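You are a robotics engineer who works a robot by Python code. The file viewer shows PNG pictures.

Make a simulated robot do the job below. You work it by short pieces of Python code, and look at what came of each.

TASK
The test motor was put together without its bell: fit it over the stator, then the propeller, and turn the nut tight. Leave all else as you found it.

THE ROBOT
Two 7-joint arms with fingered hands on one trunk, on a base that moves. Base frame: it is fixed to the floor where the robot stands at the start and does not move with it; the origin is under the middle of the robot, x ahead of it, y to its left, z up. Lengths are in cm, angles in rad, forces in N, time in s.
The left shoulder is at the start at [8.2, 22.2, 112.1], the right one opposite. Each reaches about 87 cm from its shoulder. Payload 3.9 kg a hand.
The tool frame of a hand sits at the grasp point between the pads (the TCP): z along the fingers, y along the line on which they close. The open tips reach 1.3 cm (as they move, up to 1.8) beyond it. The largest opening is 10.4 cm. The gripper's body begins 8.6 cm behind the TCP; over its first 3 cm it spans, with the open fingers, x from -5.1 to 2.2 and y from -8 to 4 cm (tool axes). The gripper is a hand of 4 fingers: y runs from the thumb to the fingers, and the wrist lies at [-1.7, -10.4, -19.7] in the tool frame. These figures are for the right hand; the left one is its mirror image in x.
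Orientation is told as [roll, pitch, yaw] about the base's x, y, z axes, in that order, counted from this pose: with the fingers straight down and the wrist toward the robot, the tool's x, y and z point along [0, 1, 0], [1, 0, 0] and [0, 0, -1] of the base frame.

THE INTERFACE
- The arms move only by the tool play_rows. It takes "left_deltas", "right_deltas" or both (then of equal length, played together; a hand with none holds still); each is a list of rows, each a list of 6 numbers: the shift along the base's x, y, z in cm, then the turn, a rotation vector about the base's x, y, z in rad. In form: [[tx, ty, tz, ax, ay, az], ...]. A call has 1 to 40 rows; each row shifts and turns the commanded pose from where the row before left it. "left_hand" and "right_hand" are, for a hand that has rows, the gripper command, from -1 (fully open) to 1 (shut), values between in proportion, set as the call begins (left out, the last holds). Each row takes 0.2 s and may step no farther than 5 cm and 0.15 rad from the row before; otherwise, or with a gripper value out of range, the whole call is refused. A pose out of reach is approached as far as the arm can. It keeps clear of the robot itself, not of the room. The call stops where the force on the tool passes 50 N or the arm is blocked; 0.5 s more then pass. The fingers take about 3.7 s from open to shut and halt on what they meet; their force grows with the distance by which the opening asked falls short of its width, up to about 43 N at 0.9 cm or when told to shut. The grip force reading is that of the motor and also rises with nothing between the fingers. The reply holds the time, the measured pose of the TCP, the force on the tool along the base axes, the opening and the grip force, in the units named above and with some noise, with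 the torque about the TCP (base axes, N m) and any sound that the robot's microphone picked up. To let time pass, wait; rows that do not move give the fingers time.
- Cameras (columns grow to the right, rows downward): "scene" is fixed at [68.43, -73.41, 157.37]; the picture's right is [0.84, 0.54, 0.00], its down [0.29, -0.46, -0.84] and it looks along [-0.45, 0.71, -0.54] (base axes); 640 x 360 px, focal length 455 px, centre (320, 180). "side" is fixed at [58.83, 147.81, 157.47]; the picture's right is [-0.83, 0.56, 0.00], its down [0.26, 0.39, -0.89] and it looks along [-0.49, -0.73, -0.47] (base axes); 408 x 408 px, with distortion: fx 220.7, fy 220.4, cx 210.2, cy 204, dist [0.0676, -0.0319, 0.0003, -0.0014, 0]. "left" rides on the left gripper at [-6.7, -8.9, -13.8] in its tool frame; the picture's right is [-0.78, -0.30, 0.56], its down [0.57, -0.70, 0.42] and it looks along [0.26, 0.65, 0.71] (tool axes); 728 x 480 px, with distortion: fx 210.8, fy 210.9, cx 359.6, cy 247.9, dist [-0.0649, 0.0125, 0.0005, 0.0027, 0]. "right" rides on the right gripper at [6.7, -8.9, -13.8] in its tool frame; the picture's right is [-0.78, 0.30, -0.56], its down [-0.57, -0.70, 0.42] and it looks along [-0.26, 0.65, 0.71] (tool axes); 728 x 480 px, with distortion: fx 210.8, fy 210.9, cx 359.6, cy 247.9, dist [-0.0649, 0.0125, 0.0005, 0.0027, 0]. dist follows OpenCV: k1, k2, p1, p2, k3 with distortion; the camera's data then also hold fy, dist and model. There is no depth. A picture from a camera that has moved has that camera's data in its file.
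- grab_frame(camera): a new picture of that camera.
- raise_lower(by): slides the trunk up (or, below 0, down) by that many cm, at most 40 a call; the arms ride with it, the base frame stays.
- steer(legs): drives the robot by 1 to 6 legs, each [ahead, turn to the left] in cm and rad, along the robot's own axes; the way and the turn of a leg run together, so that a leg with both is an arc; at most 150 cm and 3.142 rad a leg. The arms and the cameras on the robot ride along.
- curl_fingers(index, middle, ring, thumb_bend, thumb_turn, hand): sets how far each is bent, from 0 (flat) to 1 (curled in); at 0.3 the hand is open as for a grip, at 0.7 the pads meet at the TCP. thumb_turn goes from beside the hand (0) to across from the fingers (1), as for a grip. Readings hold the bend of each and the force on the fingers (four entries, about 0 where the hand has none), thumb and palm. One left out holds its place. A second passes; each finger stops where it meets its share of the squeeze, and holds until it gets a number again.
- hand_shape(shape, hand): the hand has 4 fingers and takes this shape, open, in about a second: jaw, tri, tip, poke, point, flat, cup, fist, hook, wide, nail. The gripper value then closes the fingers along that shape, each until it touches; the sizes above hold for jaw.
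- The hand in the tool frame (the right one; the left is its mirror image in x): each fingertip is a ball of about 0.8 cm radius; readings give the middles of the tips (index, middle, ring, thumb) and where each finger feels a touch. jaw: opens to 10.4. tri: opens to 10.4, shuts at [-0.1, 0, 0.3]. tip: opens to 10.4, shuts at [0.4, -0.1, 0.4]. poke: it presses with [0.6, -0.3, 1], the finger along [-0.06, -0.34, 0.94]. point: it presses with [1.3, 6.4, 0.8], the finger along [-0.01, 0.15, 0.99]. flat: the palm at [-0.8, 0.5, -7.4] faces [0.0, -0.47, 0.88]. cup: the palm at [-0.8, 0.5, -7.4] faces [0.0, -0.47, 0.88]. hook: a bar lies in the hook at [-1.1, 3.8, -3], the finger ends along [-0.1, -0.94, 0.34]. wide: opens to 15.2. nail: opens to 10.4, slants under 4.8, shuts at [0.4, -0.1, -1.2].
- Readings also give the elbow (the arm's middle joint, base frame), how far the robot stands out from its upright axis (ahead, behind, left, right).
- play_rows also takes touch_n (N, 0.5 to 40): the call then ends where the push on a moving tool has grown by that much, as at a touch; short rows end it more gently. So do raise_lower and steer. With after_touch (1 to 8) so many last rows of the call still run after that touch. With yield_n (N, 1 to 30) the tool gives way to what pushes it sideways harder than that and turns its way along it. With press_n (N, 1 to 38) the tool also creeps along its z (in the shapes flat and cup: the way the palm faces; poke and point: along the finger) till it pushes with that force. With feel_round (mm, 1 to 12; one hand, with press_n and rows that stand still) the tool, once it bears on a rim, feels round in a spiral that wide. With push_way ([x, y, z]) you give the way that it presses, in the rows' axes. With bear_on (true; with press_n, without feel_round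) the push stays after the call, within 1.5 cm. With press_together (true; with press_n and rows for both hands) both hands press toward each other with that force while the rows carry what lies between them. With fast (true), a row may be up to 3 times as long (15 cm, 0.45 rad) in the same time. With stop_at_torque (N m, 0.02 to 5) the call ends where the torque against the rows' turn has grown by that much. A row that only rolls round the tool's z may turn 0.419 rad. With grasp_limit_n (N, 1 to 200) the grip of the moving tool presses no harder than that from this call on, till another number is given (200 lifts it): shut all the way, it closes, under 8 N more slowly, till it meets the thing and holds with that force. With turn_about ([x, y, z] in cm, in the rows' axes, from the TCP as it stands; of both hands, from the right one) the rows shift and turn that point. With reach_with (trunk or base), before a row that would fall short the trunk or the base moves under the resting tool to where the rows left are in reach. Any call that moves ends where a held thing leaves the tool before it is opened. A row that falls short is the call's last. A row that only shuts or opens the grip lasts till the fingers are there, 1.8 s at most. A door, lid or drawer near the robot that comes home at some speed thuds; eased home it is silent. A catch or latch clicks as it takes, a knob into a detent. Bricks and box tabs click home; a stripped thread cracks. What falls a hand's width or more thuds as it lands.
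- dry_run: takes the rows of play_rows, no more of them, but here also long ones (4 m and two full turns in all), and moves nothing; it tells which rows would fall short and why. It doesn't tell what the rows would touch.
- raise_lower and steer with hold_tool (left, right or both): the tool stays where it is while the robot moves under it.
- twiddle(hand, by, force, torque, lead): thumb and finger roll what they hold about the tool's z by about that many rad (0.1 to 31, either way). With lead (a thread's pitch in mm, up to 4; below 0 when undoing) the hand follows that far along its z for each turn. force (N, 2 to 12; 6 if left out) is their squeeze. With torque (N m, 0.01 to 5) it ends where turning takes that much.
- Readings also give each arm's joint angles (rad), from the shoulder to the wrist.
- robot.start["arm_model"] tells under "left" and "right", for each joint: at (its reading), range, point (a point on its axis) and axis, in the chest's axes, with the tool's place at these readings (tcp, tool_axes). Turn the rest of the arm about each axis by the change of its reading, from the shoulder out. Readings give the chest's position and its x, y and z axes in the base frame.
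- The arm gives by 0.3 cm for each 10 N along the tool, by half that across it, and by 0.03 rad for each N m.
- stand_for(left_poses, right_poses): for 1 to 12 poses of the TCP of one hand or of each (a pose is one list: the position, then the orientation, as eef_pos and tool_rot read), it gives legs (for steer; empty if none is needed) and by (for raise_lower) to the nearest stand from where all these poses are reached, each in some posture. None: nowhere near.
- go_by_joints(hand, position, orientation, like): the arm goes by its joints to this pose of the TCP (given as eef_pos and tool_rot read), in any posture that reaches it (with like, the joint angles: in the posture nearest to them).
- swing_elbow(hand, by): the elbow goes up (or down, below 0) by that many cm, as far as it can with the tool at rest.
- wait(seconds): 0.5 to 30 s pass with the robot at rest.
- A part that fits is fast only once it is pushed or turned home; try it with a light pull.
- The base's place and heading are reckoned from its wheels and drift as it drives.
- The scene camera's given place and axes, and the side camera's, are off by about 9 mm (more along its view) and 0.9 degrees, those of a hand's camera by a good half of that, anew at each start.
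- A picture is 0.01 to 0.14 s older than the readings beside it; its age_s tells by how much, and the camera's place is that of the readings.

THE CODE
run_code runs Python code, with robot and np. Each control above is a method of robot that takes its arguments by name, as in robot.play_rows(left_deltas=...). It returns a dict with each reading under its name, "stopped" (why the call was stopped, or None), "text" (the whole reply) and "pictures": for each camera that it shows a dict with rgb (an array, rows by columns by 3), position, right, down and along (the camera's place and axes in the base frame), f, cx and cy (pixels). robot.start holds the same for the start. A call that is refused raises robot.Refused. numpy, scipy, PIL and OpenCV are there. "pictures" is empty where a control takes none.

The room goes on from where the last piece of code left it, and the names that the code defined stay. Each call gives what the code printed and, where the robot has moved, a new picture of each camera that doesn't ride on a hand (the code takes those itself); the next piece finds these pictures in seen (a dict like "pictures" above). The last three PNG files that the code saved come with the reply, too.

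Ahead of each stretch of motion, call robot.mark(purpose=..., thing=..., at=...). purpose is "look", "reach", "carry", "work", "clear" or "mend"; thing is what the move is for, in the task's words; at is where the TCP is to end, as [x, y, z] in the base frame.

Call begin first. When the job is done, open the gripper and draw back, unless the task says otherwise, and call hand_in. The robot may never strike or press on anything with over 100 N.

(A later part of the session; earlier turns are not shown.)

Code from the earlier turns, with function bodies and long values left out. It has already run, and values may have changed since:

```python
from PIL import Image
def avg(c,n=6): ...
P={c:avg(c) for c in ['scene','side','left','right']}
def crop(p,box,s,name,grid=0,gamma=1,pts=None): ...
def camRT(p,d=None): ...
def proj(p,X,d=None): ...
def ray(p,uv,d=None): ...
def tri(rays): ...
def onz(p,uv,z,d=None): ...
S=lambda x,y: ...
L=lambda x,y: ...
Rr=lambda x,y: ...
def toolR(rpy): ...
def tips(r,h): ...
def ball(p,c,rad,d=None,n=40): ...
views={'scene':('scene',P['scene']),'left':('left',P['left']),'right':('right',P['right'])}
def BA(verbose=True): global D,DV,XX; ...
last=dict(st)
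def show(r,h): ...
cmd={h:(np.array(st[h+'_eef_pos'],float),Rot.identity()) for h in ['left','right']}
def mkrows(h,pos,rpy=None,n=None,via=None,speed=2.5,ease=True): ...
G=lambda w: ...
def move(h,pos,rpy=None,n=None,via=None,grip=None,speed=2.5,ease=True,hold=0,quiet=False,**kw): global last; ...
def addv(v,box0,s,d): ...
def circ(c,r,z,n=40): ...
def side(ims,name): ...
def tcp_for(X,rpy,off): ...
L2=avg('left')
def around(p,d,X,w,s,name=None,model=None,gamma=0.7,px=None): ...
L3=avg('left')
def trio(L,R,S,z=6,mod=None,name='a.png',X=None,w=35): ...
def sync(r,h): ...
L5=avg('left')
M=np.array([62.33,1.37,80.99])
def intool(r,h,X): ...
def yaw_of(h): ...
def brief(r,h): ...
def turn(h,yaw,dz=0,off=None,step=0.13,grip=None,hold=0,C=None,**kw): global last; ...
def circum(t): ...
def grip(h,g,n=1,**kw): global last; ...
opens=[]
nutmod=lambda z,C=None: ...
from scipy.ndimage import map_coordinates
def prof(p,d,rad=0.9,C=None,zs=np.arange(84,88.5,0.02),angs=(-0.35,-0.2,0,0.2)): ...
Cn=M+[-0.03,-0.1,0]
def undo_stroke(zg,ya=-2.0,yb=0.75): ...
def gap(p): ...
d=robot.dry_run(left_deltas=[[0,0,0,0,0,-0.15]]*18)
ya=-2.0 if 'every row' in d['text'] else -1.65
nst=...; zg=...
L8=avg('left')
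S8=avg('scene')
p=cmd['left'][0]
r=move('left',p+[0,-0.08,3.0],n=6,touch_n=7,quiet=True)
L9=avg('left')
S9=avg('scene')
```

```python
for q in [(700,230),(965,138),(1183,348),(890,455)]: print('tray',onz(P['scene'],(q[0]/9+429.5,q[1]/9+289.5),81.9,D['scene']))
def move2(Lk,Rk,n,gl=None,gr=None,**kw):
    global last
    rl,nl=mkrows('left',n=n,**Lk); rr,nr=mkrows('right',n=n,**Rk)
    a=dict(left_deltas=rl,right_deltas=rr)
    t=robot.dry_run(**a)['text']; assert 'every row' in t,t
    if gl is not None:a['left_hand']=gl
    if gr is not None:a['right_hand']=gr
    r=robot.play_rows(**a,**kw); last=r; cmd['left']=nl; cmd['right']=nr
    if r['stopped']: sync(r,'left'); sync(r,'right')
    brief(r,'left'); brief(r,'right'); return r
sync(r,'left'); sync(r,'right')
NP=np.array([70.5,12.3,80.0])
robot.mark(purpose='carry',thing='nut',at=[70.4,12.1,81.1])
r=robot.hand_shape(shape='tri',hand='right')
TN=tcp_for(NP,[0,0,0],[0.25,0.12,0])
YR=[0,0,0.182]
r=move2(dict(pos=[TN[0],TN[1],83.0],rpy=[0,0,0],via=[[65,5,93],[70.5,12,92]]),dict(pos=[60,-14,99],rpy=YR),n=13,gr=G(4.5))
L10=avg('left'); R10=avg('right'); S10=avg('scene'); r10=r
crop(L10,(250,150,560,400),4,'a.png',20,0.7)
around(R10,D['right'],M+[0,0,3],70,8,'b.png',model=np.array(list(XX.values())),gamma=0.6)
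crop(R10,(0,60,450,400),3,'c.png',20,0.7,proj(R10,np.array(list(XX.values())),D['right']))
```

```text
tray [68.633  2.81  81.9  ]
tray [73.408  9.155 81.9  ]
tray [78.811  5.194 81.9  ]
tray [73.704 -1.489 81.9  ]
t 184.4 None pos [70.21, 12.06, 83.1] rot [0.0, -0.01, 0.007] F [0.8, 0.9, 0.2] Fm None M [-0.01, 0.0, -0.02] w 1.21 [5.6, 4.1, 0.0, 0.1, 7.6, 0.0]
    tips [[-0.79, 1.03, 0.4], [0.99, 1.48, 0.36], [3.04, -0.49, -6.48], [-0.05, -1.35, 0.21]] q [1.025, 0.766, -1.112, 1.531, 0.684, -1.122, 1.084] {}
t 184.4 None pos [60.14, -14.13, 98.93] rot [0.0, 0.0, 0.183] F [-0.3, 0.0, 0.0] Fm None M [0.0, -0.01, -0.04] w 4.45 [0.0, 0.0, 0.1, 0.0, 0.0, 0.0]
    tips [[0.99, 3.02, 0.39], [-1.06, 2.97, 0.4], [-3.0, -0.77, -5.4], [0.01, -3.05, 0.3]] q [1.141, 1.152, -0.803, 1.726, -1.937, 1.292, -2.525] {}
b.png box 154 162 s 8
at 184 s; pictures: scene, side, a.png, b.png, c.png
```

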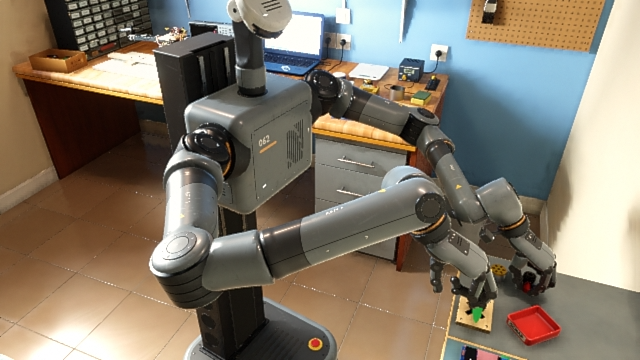

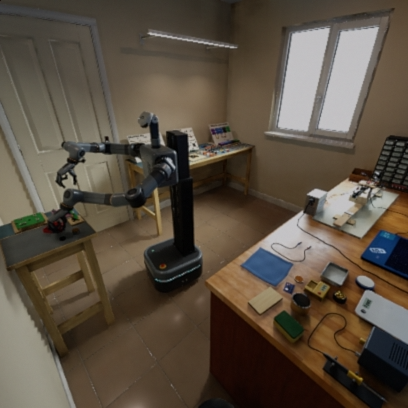

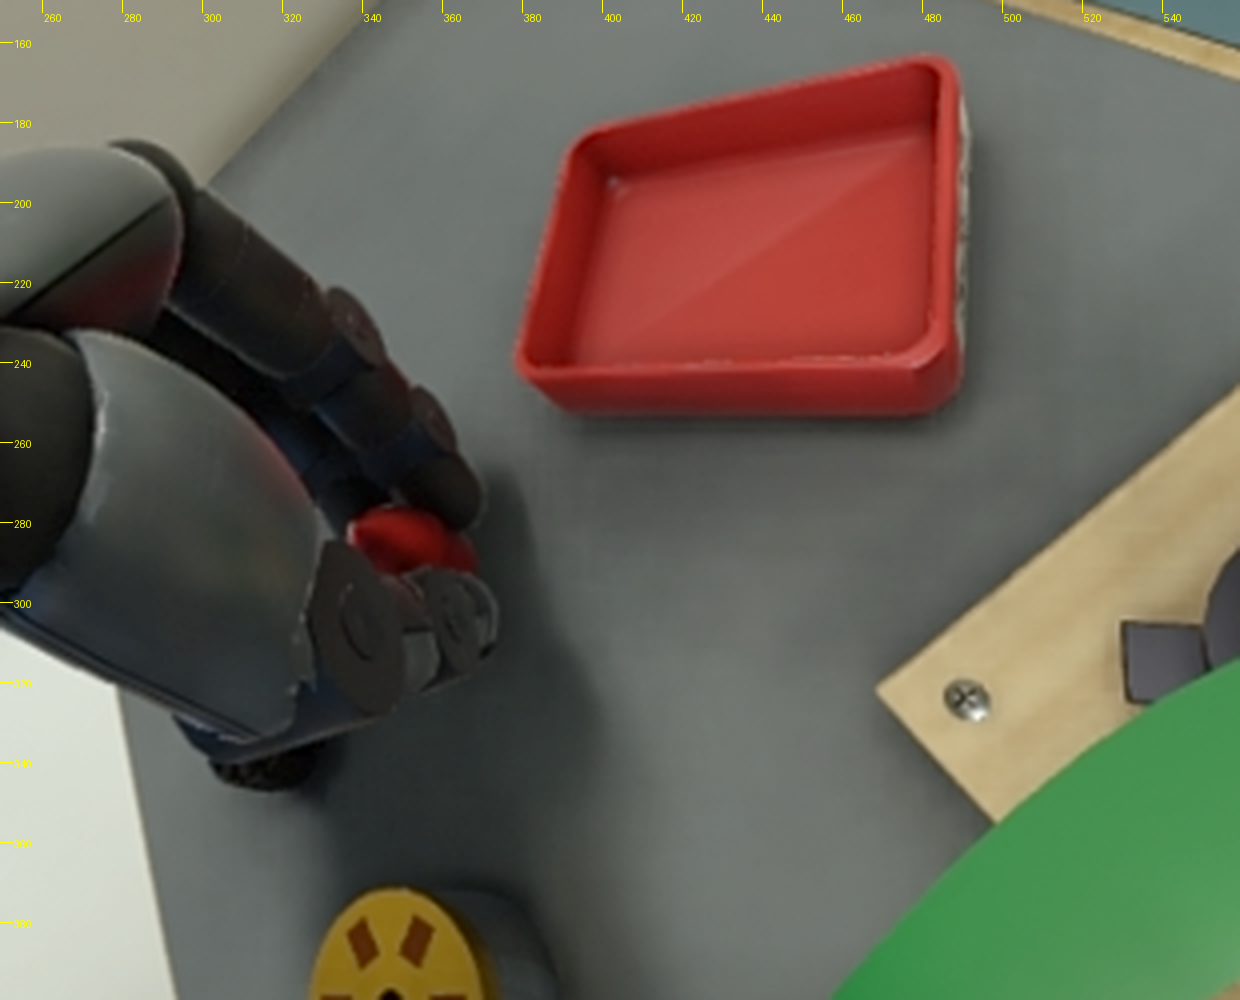

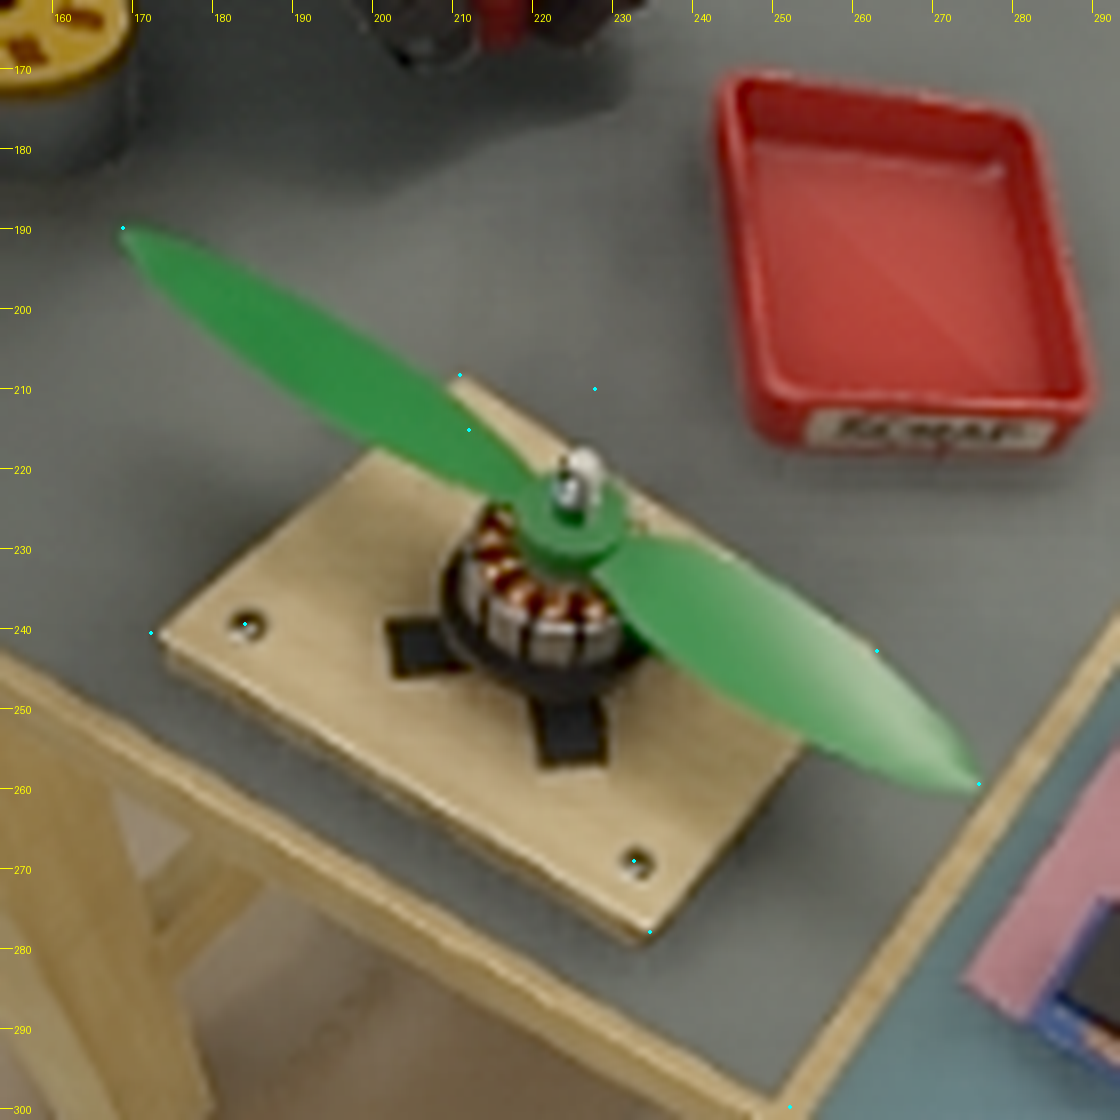

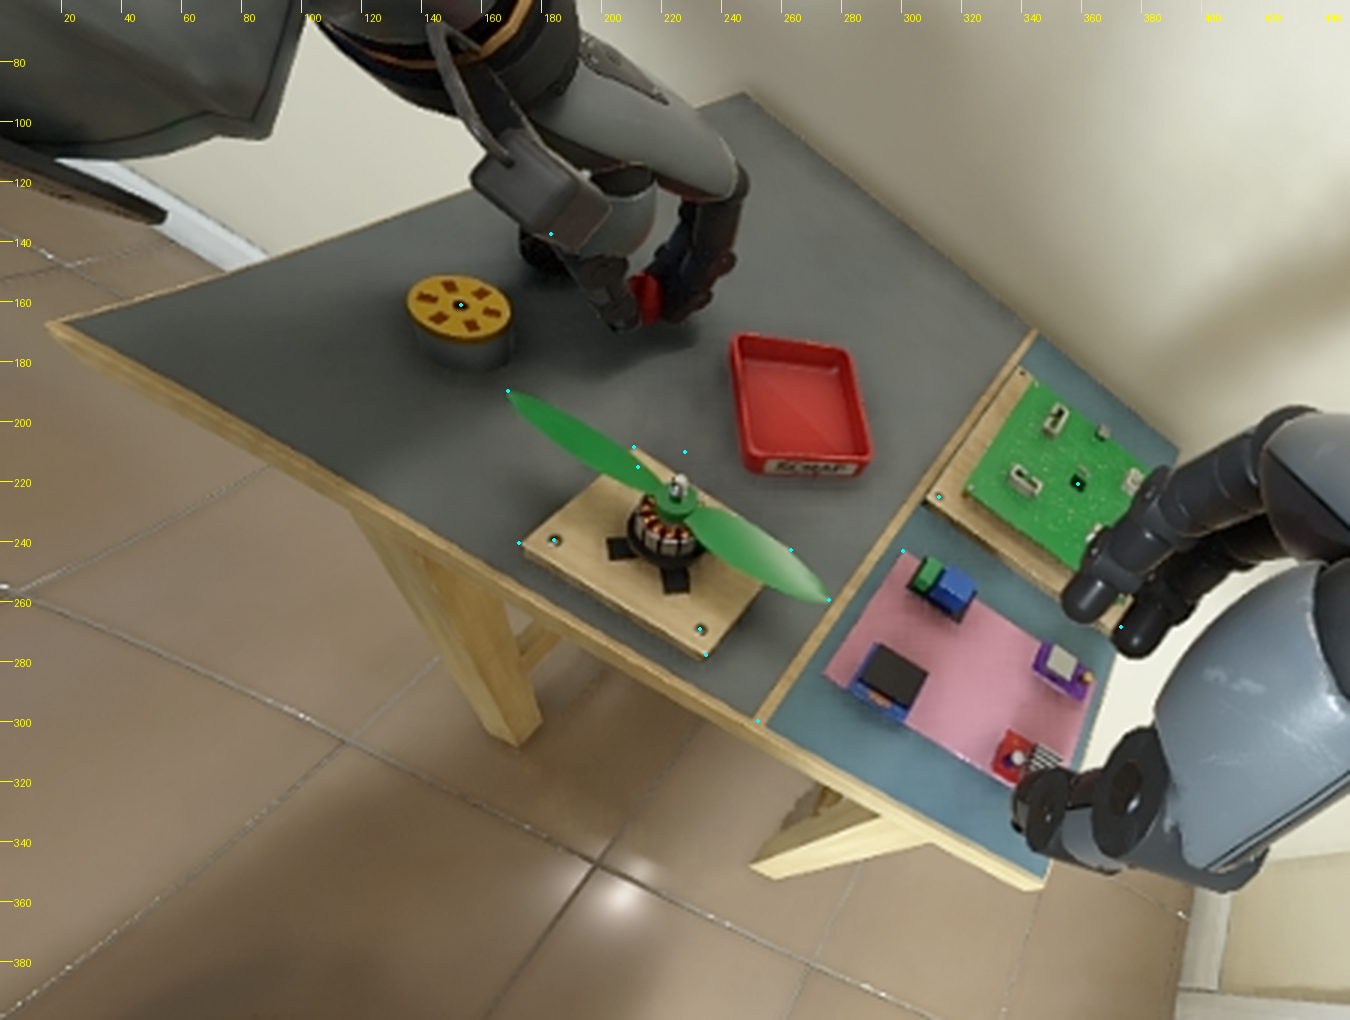

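```python
sync(r,'left')
p=cmd['left'][0]
rows=[[0,0.3,-0.3,0,0,0],[0,0.3,-0.45,0,0,0],[0,0.1,-0.4,0,0,0],[0,0,-0.25,0,0,0]]+[[0,0,-0.1,0,0,0]]*11
r=robot.play_rows(left_deltas=rows,touch_n=2.5); brief(r,'left'); print(r.get('left_touch'))
rSet=r
L11=avg('left'); R11=avg('right'); S11=avg('scene')
trio(L11,R11,S11,X=np.array(r['left_eef_pos']),w=28)
```

```text
t 187.2 stopped in row 11 (left hand): the force on the tool changed by as much as was asked; the commanded pose now lies on the row's line, as far along as the tool got pos [70.34, 12.87, 81.23] rot [0.0, -0.01, 0.009] F [0.1, -0.3, 0.6] Fm None M [0.0, 0.0, -0.04] w 1.23 [7.3, 4.5, 0.0, 0.0, 9.5, 0.1]
    tips [[-0.79, 1.03, 0.4], [0.99, 1.48, 0.36], [3.04, -0.49, -6.48], [-0.05, -1.35, 0.21]] q [0.991, 0.768, -1.117, 1.517, 0.661, -1.086, 1.084] {'stopped in row 11 (left hand)': "the force on the tool changed by as much as was asked; the commanded pose now lies on the row's line, as far along as the tool got"}
[[-0.45, 0.71, 0.34], [0.8, 1.03, 0.34], None, [0.15, -0.7, 0.28]]
None box 329 259 s 10
None box 182 137 s 10
None box 497 263 s 10
at 187 s; pictures: scene, side, a.png
```

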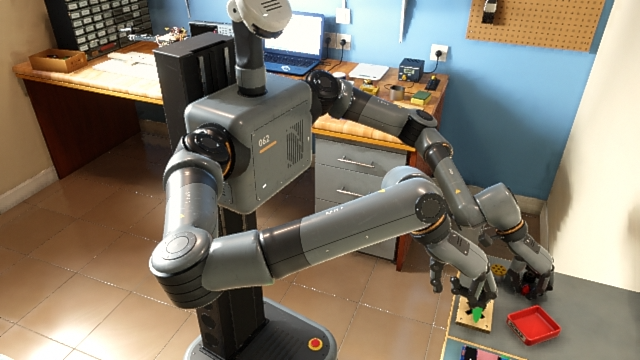

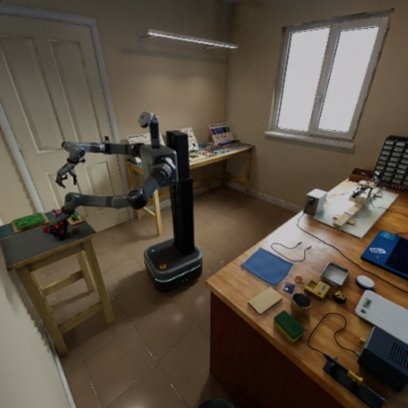

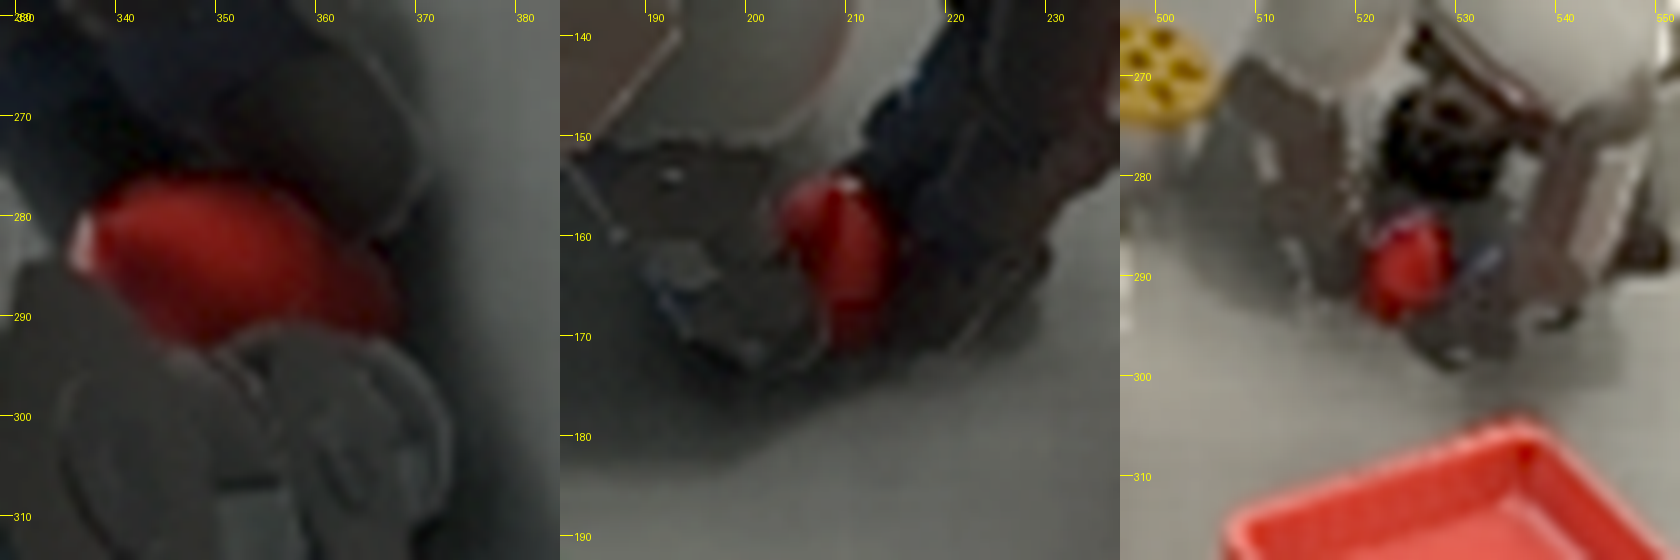

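```python
sync(r,'left'); p=cmd['left'][0].copy()
robot.mark(purpose='clear',thing='nut',at=(p+[0,0,4.5]).tolist())
r=robot.play_rows(left_deltas=[[0]*6],left_hand=G(3.0)); brief(r,'left')
r=move('left',p+[0,0,4.6],n=4,quiet=True); brief(r,'left')
L12=avg('left'); R12=avg('right'); S12=avg('scene'); r12=r
trio(L12,R12,S12,X=np.array([70.5,13.1,81.2]),w=25,mod=nutmod(80,[70.45,13.15]))
B=XX['bell'].copy(); YB=[0,0,-0.9]; offB=np.array([0.08,0.07,0.35])
TB=tcp_for([B[0],B[1],81.55],YB,offB)
offP=np.array([-0.12,0.14,0.38])
TP=tcp_for([M[0],M[1],85.57],YR,offP)
robot.mark(purpose='reach',thing='propeller',at=TP.tolist())
sync(r,'left'); sync(r,'right')
r=move2(dict(pos=TB+[0,0,4],rpy=YB,via=[[67,15.5,88]]),dict(pos=TP+[0,0,4.2],rpy=YR,via=[[61.5,-3,96]]),n=12,gl=G(5.6),gr=G(3.0))
L13=avg('left'); R13=avg('right'); S13=avg('scene'); r13=r
around(R13,D['right'],M+[0,0,3],70,8,'b.png',model=np.array(list(XX.values())),gamma=0.6)
around(L13,D['left'],B,40,12,'c.png',model=np.vstack([circ(B,1.8,B[2]),circ(B,1.8,80),B]),gamma=0.6)
```

```text
t 188.7 None pos [70.3, 12.84, 81.33] rot [0.0, -0.01, 0.009] F [0.2, -0.6, 2.0] Fm [0.29, -0.03, 0.98] M [0.03, 0.03, 0.0] w 3.16 [0.0, 0.1, 0.0, 0.0, 1.8, 0.0]
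    tips [[-0.95, 2.38, 0.35], [1.1, 2.31, 0.37], [3.02, -0.73, -5.38], [0.01, -2.76, 0.27]] q [0.993, 0.768, -1.115, 1.515, 0.663, -1.087, 1.082] {}
t 189.9 None pos [70.2, 12.77, 85.87] rot [0.0, -0.012, 0.009] F [0.4, 0.4, -0.9] Fm None M [-0.02, 0.0, 0.01] w 2.94 [0.0, 0.1, 0.0, 0.0, 0.0, 0.1]
    tips [[-0.95, 2.38, 0.35], [1.14, 2.23, 0.33], [3.02, -0.73, -5.38], [-0.04, -2.44, 0.34]] q [1.037, 0.801, -1.066, 1.576, 0.721, -1.169, 1.056] {}
None box 355 277 s 12
None box 185 139 s 12
None box 501 265 s 12
t 192.7 None pos [63.39, 15.49, 85.95] rot [0.006, 0.005, -0.902] F [0.5, -1.4, 0.9] Fm None M [0.0, 0.01, 0.01] w 5.47 [0.0, 0.0, 0.0, 0.1, 0.0, 0.0]
    tips [[-0.97, 3.53, 0.44], [1.05, 3.56, 0.45], [3.02, -0.73, -5.38], [-0.03, -3.69, 0.31]] q [0.956, 1.066, -0.953, 1.73, 1.442, -0.929, -0.122] {}
t 192.7 None pos [62.21, 1.39, 90.11] rot [0.0, 0.0, 0.183] F [0.4, 0.7, 0.3] Fm None M [-0.01, -0.02, -0.02] w 2.85 [0.0, 0.0, 0.0, 0.1, 0.0, 0.0]
    tips [[0.85, 2.25, 0.44], [-1.11, 2.35, 0.45], [-3.0, -0.77, -5.4], [0.01, -2.39, 0.34]] q [1.253, 0.689, -1.019, 1.494, -2.224, 1.265, -2.281] {}
b.png box 260 235 s 8
c.png box 336 257 s 12
at 193 s; pictures: scene, side, a.png, b.png, c.png
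```

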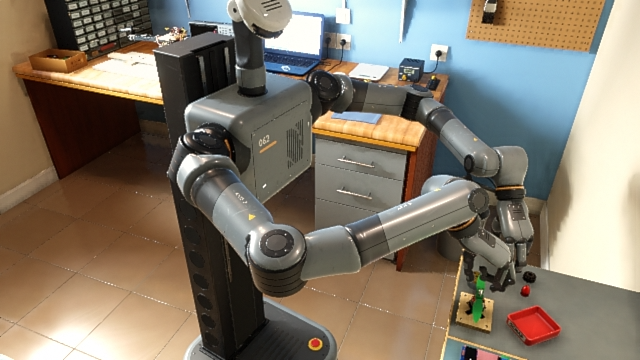

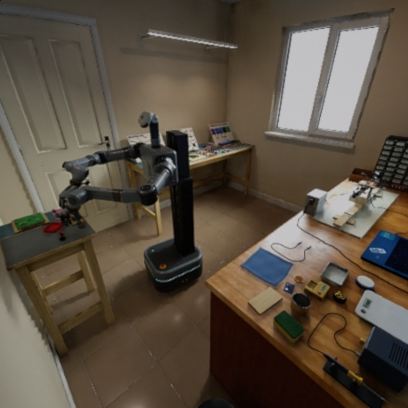

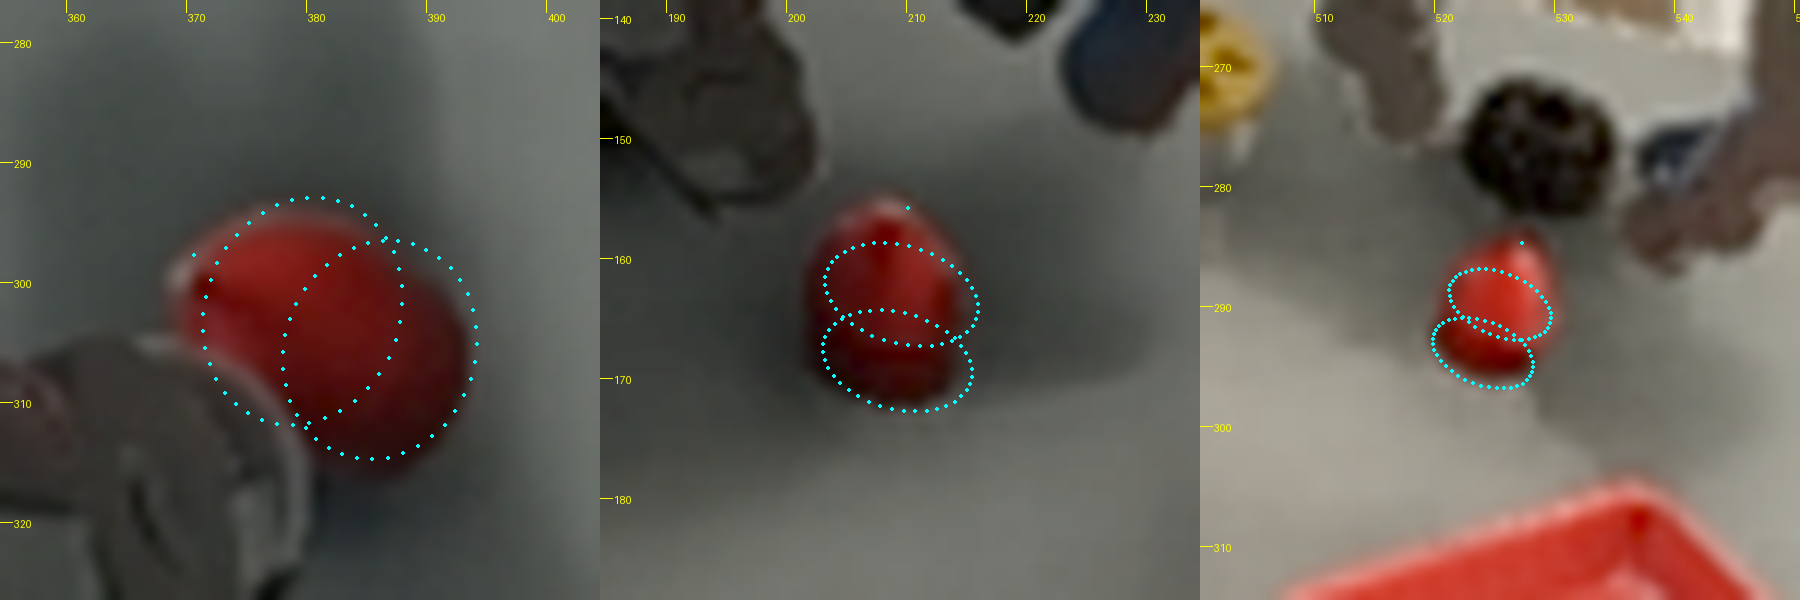

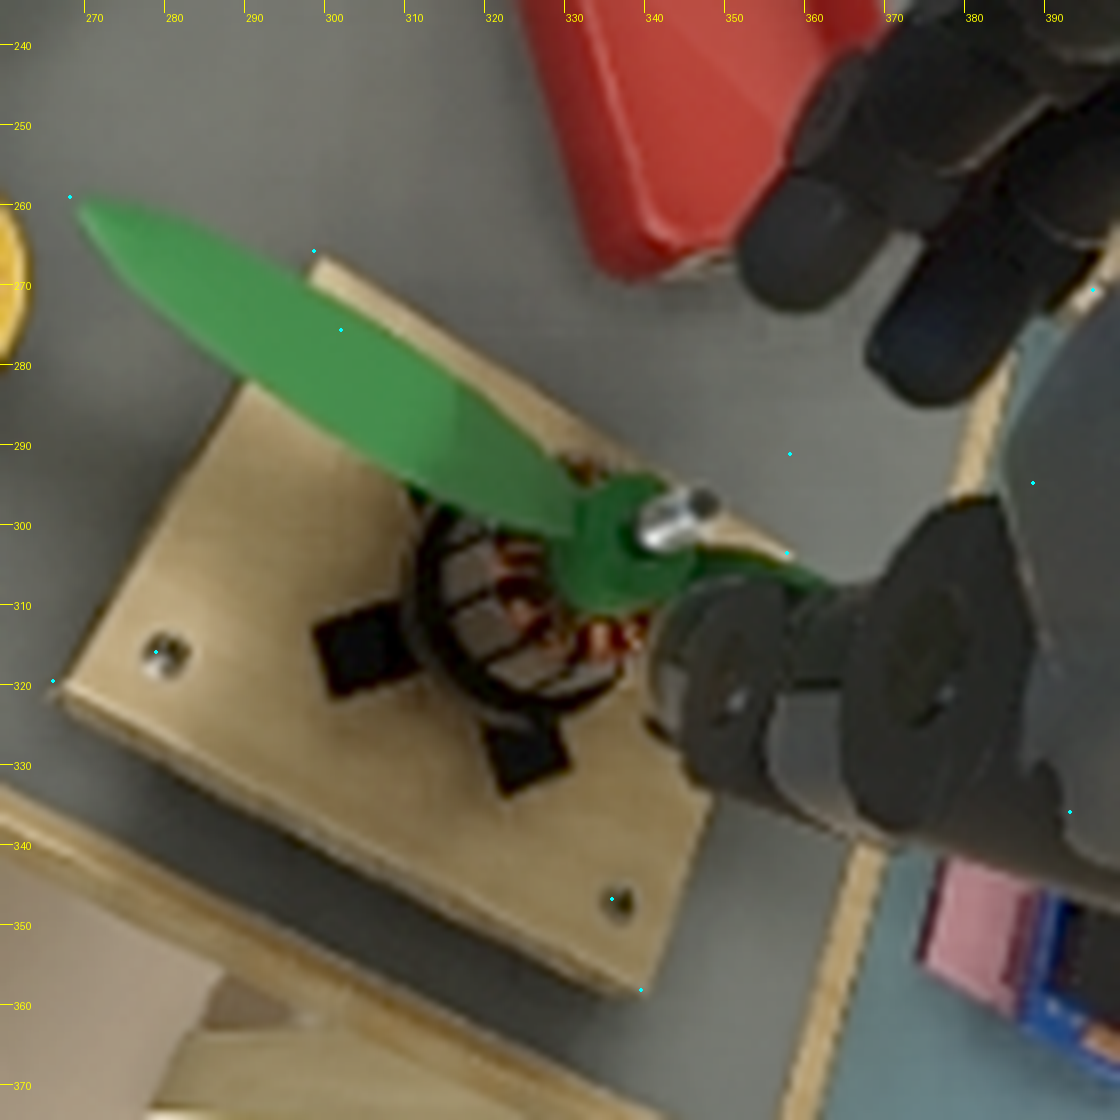

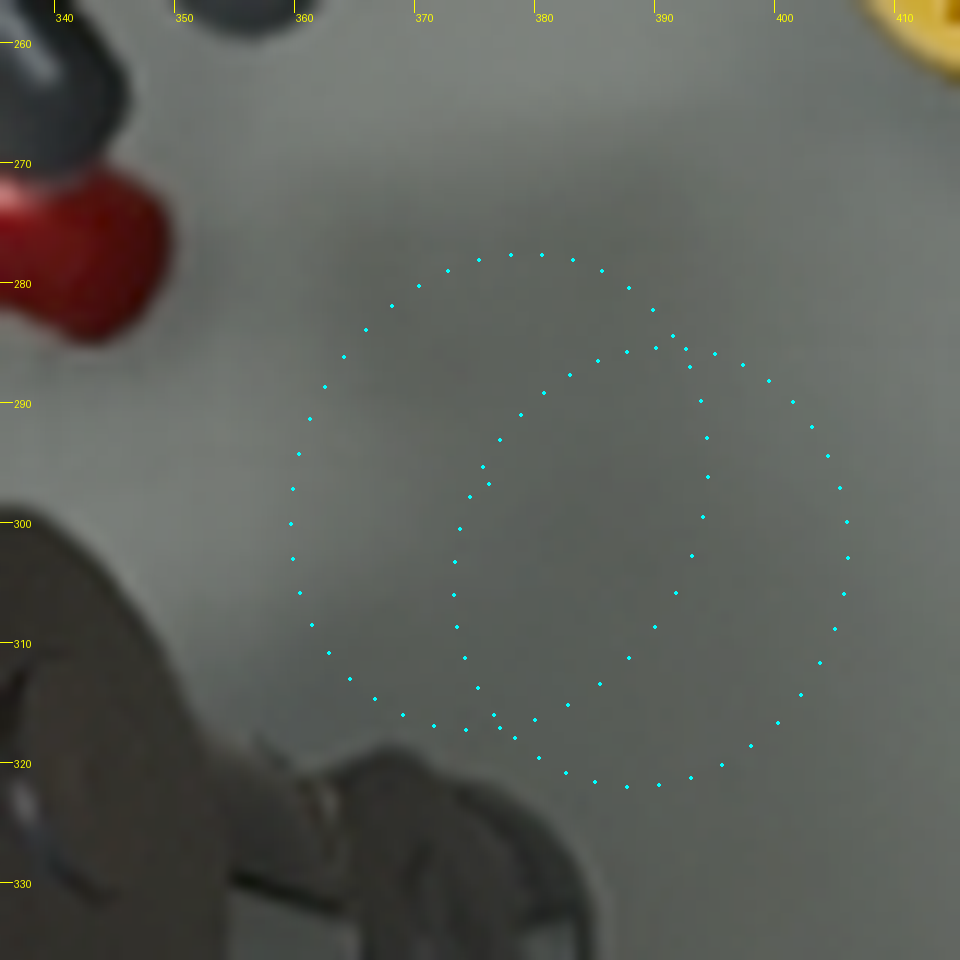

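```python
def cr(p,box,s,g=0.7,pts=None):
    crop(p,box,s,'/tmp/t.bmp',20,g,pts); return Image.open('/tmp/t.bmp').copy()
side([cr(L12,(250,150,560,480),3),cr(L13,(250,150,560,480),3)],'a.png')
side([cr(R12,(100,100,400,400),3),cr(R13,(150,150,450,450),3)],'b.png')
side([cr(S12,(440,220,570,350),7),cr(S13,(440,220,570,350),7)],'c.png')
print(r13['text'][-500:])
```

```text
], [0.01, -2.39, 0.34]]
right_joint angles: [1.253, 0.689, -1.019, 1.494, -2.224, 1.265, -2.281]
right_elbow: [35.78, -32.14, 108.49]
left joints allow a turn about the tool's z of: [1.571, -1.222]
right joints allow a turn about the tool's z of: [1.92, -0.524]
trunk travel left (down, up): [-56.8, 37.2]
robot x, y, heading: [0.03, -0.22, -0.007]
stands out: [69.4, 23.5, 50.3, 39.6]
chest position: [-0.08, 0.0, 111.56]
chest axes: [[1.0, 0.0, -0.0002], [0.0, 1.0, -0.0001], [0.0002, 0.0001, 1.0]]
at 193 s; pictures: a.png, b.png, c.png
```

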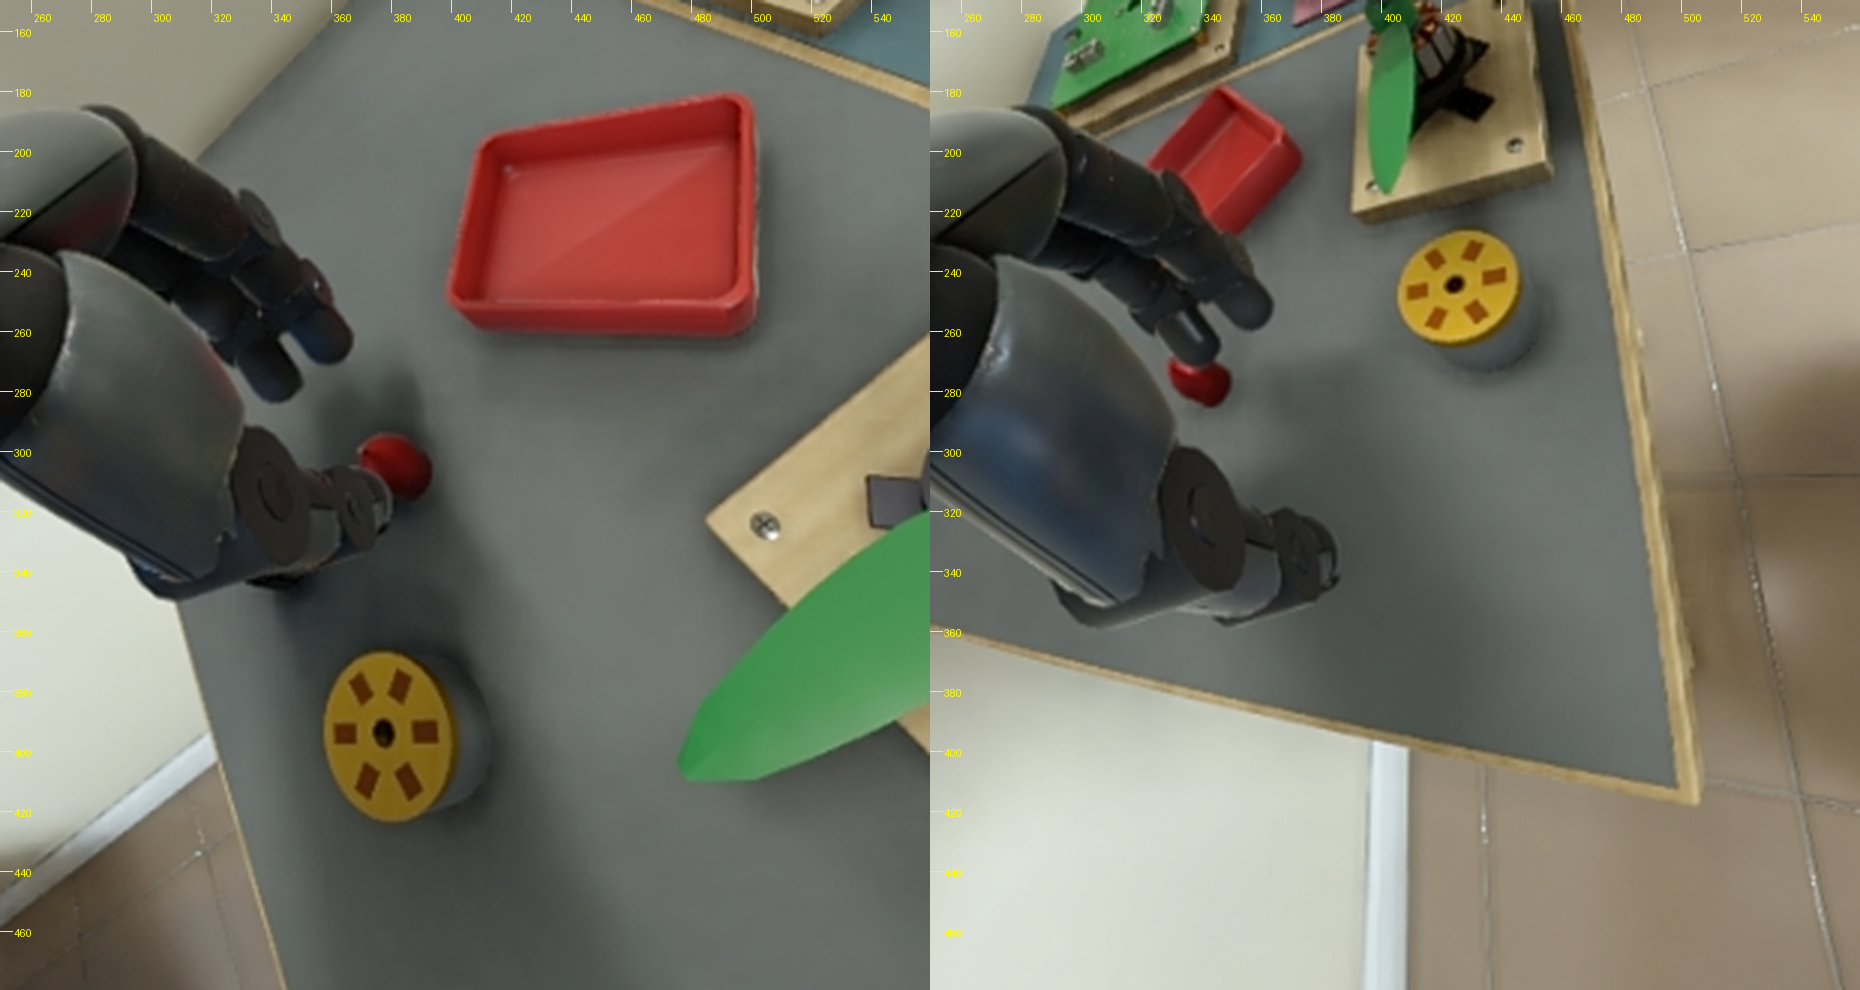

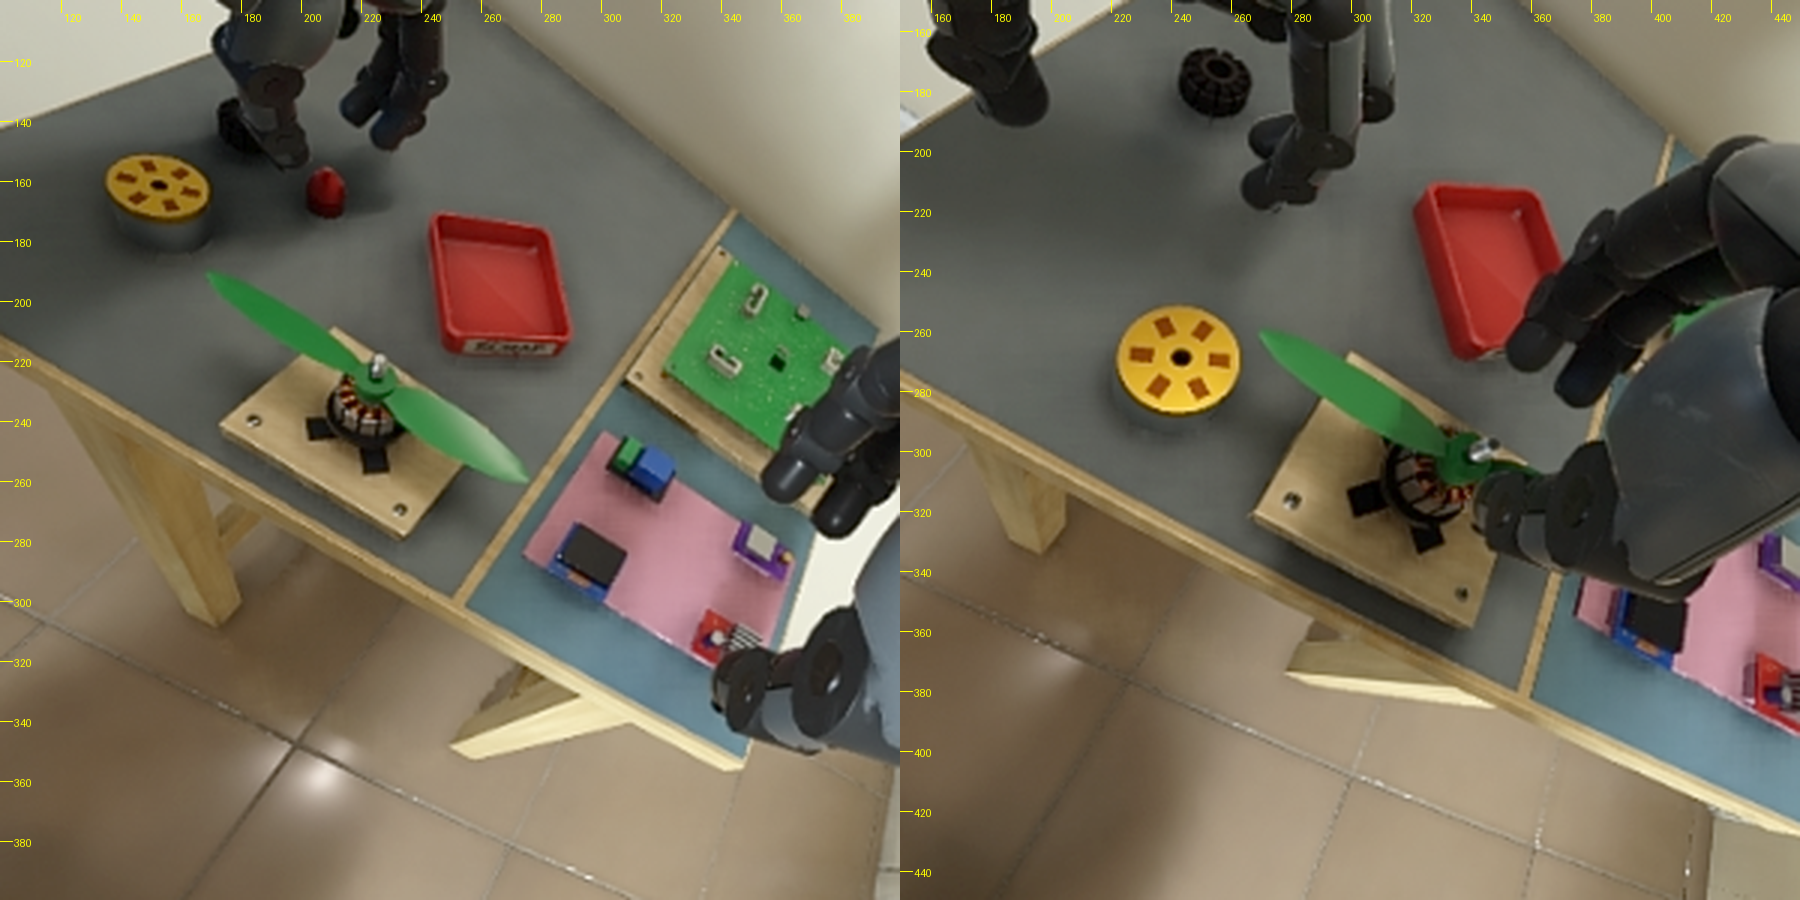

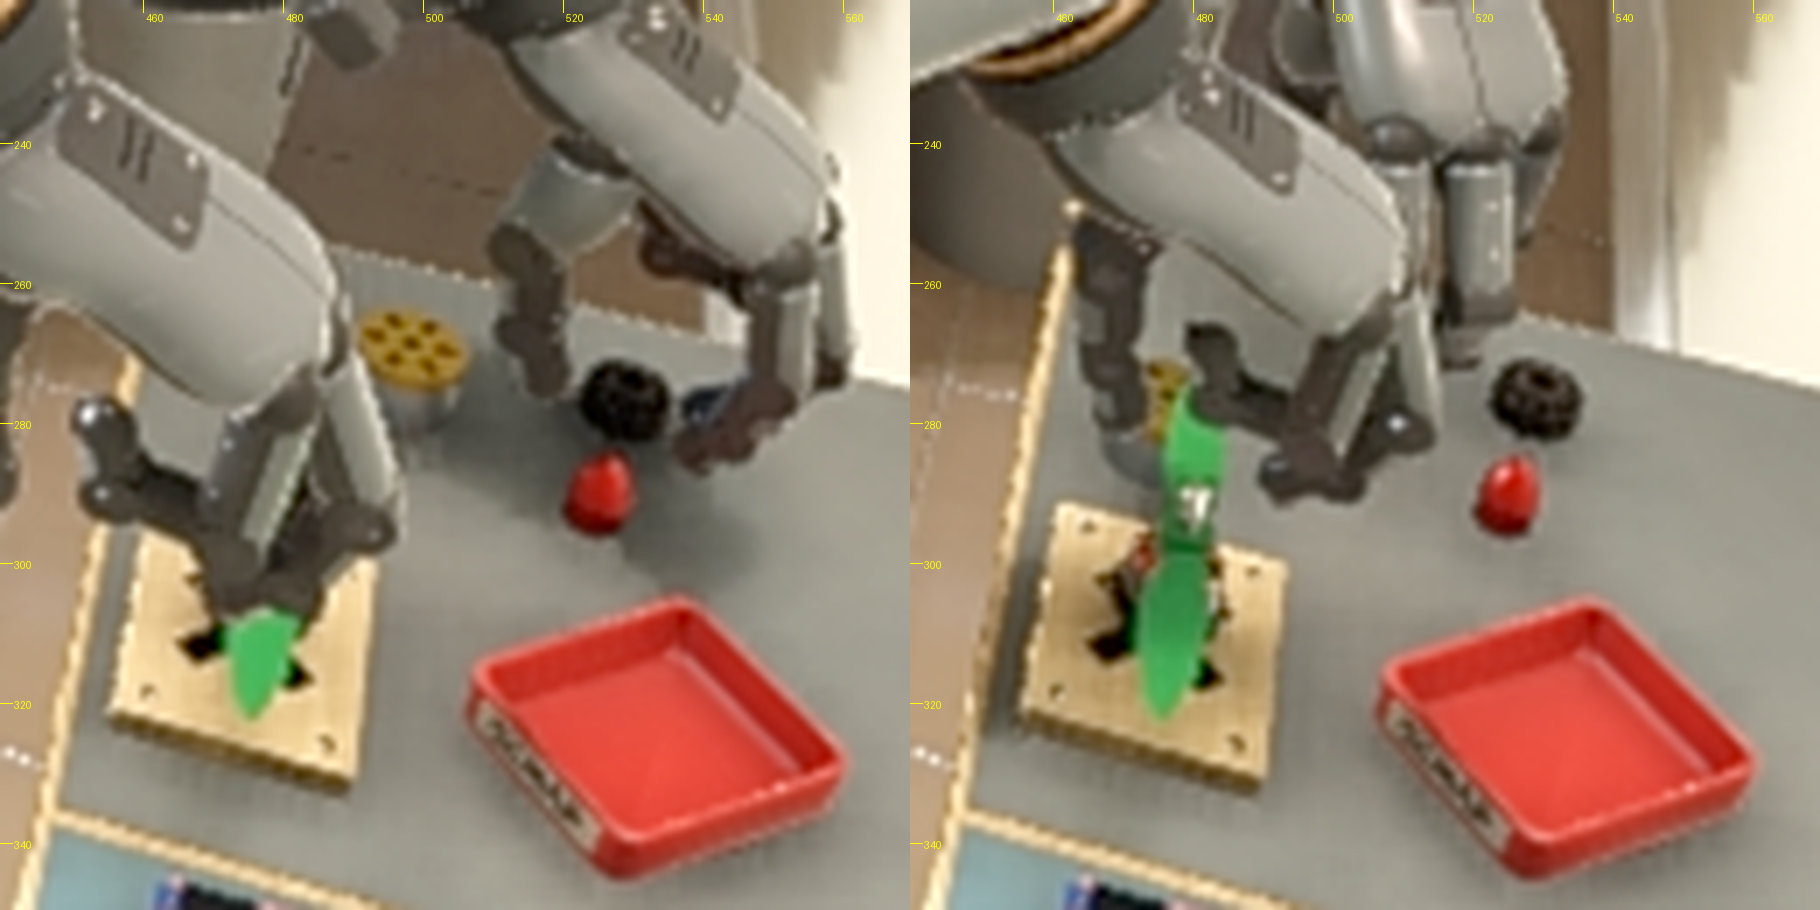

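```python
views['R10']=('right',R10); views['R13']=('right',R13); views['L13']=('left',L13); views['L9']=('left',L9); views['L12']=('left',L12)
addv('R10',(154,162),8,{'s_nr':(637,864),'s_nl':(248,627),'c_nr':(650,935),'c_nl':(154,637),'c_fl':(462,375),'tipL':(121,231),'tipR':(980,789),'tape':(781,1103),'shaft':(585,461)})
addv('R13',(260,235),8,{'s_nr':(618,903),'s_nl':(166,657),'c_nr':(646,994),'c_nl':(60,687),'c_fl':(319,254),'tipL':(76,204),'shaft':(704,502)})
addv('R13',(150,150),3,{'bell2':(1181-900,357),'burnt':(1218-900,68)})
addv('L13',(250,150),3,{'bell2':(1455-930,284),'s_nl':(1514-930,146),'b1':(1219-930,48),'c_fl':(1353-930,212)})
addv('L9',(323,249),11,{'s_fl':(620,482),'s_nl':(563,958),'c_nl':(483,1036),'c_fl':(563,408),'shaft':(590,585)})
addv('L12',(250,150),3,{'bell':(384,732),'s_fl':(765,525),'c_fl':(705,519)})
BA()
Mv=np.mean([XX[k] for k in ['c_nr','c_nl','c_fl','c_fr']],0); print(Mv,(XX['s_nr']+XX['s_fl'])/2,(XX['tipL']+XX['tipR'])/2)
mod=np.vstack([circ(Mv,0.8,85.05),circ(Mv,0.8,86.0),circ(Mv,1.4,84.4),circ(Mv,1.4,83.3),circ(Mv,0.17,87.2,8)])
side([around(views[v][1],DV[v],M+[0,0,4],28,11,model=mod,gamma=0.55) for v in ['R13','L13','R10']],'a.png')
side([around(views[v][1],DV[v],M+[0,0,4],28,11,gamma=0.55) for v in ['R13','L13','R10']],'b.png')
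side([around(p,D['left'],M+[0,0,4],60,7,gamma=0.55) for p in [L11,L12]],'c.png')
```

```text
cost 41.27256151765018 216
scene [ 0.079  0.414 -0.96 ] [-0.289 -0.731  0.053]
left [0.161 0.228 0.887] [0.034 0.159 0.233]
right [-0.085 -0.174  0.085] [ 0.427 -0.313 -0.205]
bell [63.56  15.515 82.519] [0.049 0.06  0.114] {'scene': 0.2, 'left': 0.1, 'right': 0.1, 'L1': 0.2, 'L2': 0.1, 'L12': 0.1}
burnt [70.245 18.656 81.721] [0.077 0.073 0.128] {'scene': 0.3, 'left': 0.3, 'right': 0.1, 'L1': 0.2, 'L2': 0.3, 'R13': 0.6}
s_nr [60.399 -2.684 81.151] [0.046 0.043 0.09 ] {'scene': 0.3, 'left': 0.2, 'right': 0.1, 'L1': 0.3, 'L2': 0.2, 'R2': 0.1, 'L5': 0.4, 'R10': 0.1, 'R13': 0.1}
s_nl [59.096  4.411 81.134] [0.039 0.039 0.089] {'left': 0.1, 'right': 0.1, 'L1': 0.1, 'L2': 0.3, 'R2': 0.1, 'L5': 0.1, 'R10': 0.1, 'R13': 0.6, 'L13': 0.9, 'L9': 0.1}
s_fl [64.23   5.365 81.144] [0.043 0.041 0.092] {'scene': 0.2, 'left': 0.2, 'L5': 0.1, 'L9': 0.1, 'L12': 0.2}
c_nr [59.71  -3.754 81.046] [0.046 0.044 0.09 ] {'scene': 0.9, 'left': 0.3, 'right': 0.2, 'L1': 0.2, 'L2': 0.3, 'R2': 0.2, 'L5': 0.4, 'R10': 0.2, 'R13': 0.0}
c_nl [58.052  5.142 81.03 ] [0.04 0.04 0.09] {'left': 0.8, 'right': 0.3, 'L1': 0.6, 'L2': 0.2, 'R2': 0.2, 'L5': 0.9, 'R10': 0.3, 'R13': 0.3, 'L9': 0.2}
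c_fl [64.937  6.413 81.051] [0.042 0.038 0.089] {'scene': 0.5, 'left': 0.2, 'right': 0.2, 'L1': 0.3, 'L5': 0.2, 'R10': 0.2, 'R13': 0.1, 'L13': 0.3, 'L9': 0.4, 'L12': 0.5}
c_fr [66.57  -2.464 81.048] [0.065 0.06  0.093] {'scene': 0.1, 'right': 0.3, 'L1': 0.3, 'R2': 0.0}
apex [62.332  1.296 89.316] [0.156 0.143 0.252] {'scene': 0.5, 'left': 0.1, 'right': 0.2, 'L1': 0.3}
tipL [60.935  8.842 85.433] [0.095 0.091 0.193] {'scene': 0.2, 'left': 0.9, 'right': 0.3, 'L1': 0.1, 'L2': 0.2, 'R10': 0.3, 'R13': 0.3}
tipR [63.696 -6.19  85.488] [0.1   0.09  0.172] {'scene': 0.3, 'left': 0.3, 'right': 0.4, 'L1': 0.7, 'L2': 0.5, 'R2': 0.2, 'L5': 0.4, 'R10': 0.3}
b1 [76.238 -5.595 80.878] [0.104 0.073 0.14 ] {'left': 0.3, 'right': 0.1, 'L1': 0.2, 'L2': 0.1, 'L13': 0.1}
b2 [ 78.932 -20.526  80.976] [0.153 0.135 0.182] {'left': 0.2, 'right': 0.2, 'L1': 0.2, 'L2': 0.1}
chip [ 85.093 -11.685  82.183] [0.174 0.104 0.181] {'left': 0.1, 'right': 0.2, 'L1': 0.3, 'L2': 0.0}
pink [71.855 -6.464 80.288] [0.096 0.071 0.148] {'left': 0.2, 'right': 0.1, 'L1': 0.3, 'L2': 0.1, 'L5': 0.2}
tape [59.317 -7.484 79.962] [0.054 0.055 0.115] {'left': 0.4, 'right': 0.5, 'scene': 0.1, 'L1': 0.6, 'L2': 0.5, 'L5': 0.8, 'R10': 1.2}
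shaft [62.305  1.307 87.424] [0.051 0.048 0.102] {'R10': 0.4, 'R13': 0.2, 'L9': 0.3}
bell2 [59.893 10.24  82.416] [0.065 0.054 0.146] {'R13': 0.0, 'L13': 0.0}
[1.6, 2.0, 2.9, 3.1, 0.2, 0.7, 0.5, 1.0, 1.5, 0.8, 0.5, 1.5, 1.7, 0.4, 0.8, 1.3]
[62.317  1.334 81.044] [62.315  1.341 81.147] [62.316  1.326 85.461]
None box 307 275 s 11
None box 377 128 s 11
None box 196 200 s 11
None box 307 275 s 11
None box 377 128 s 11
None box 196 200 s 11
None box 616 212 s 7
None box 553 247 s 7
at 193 s; pictures: a.png, b.png, c.png
```

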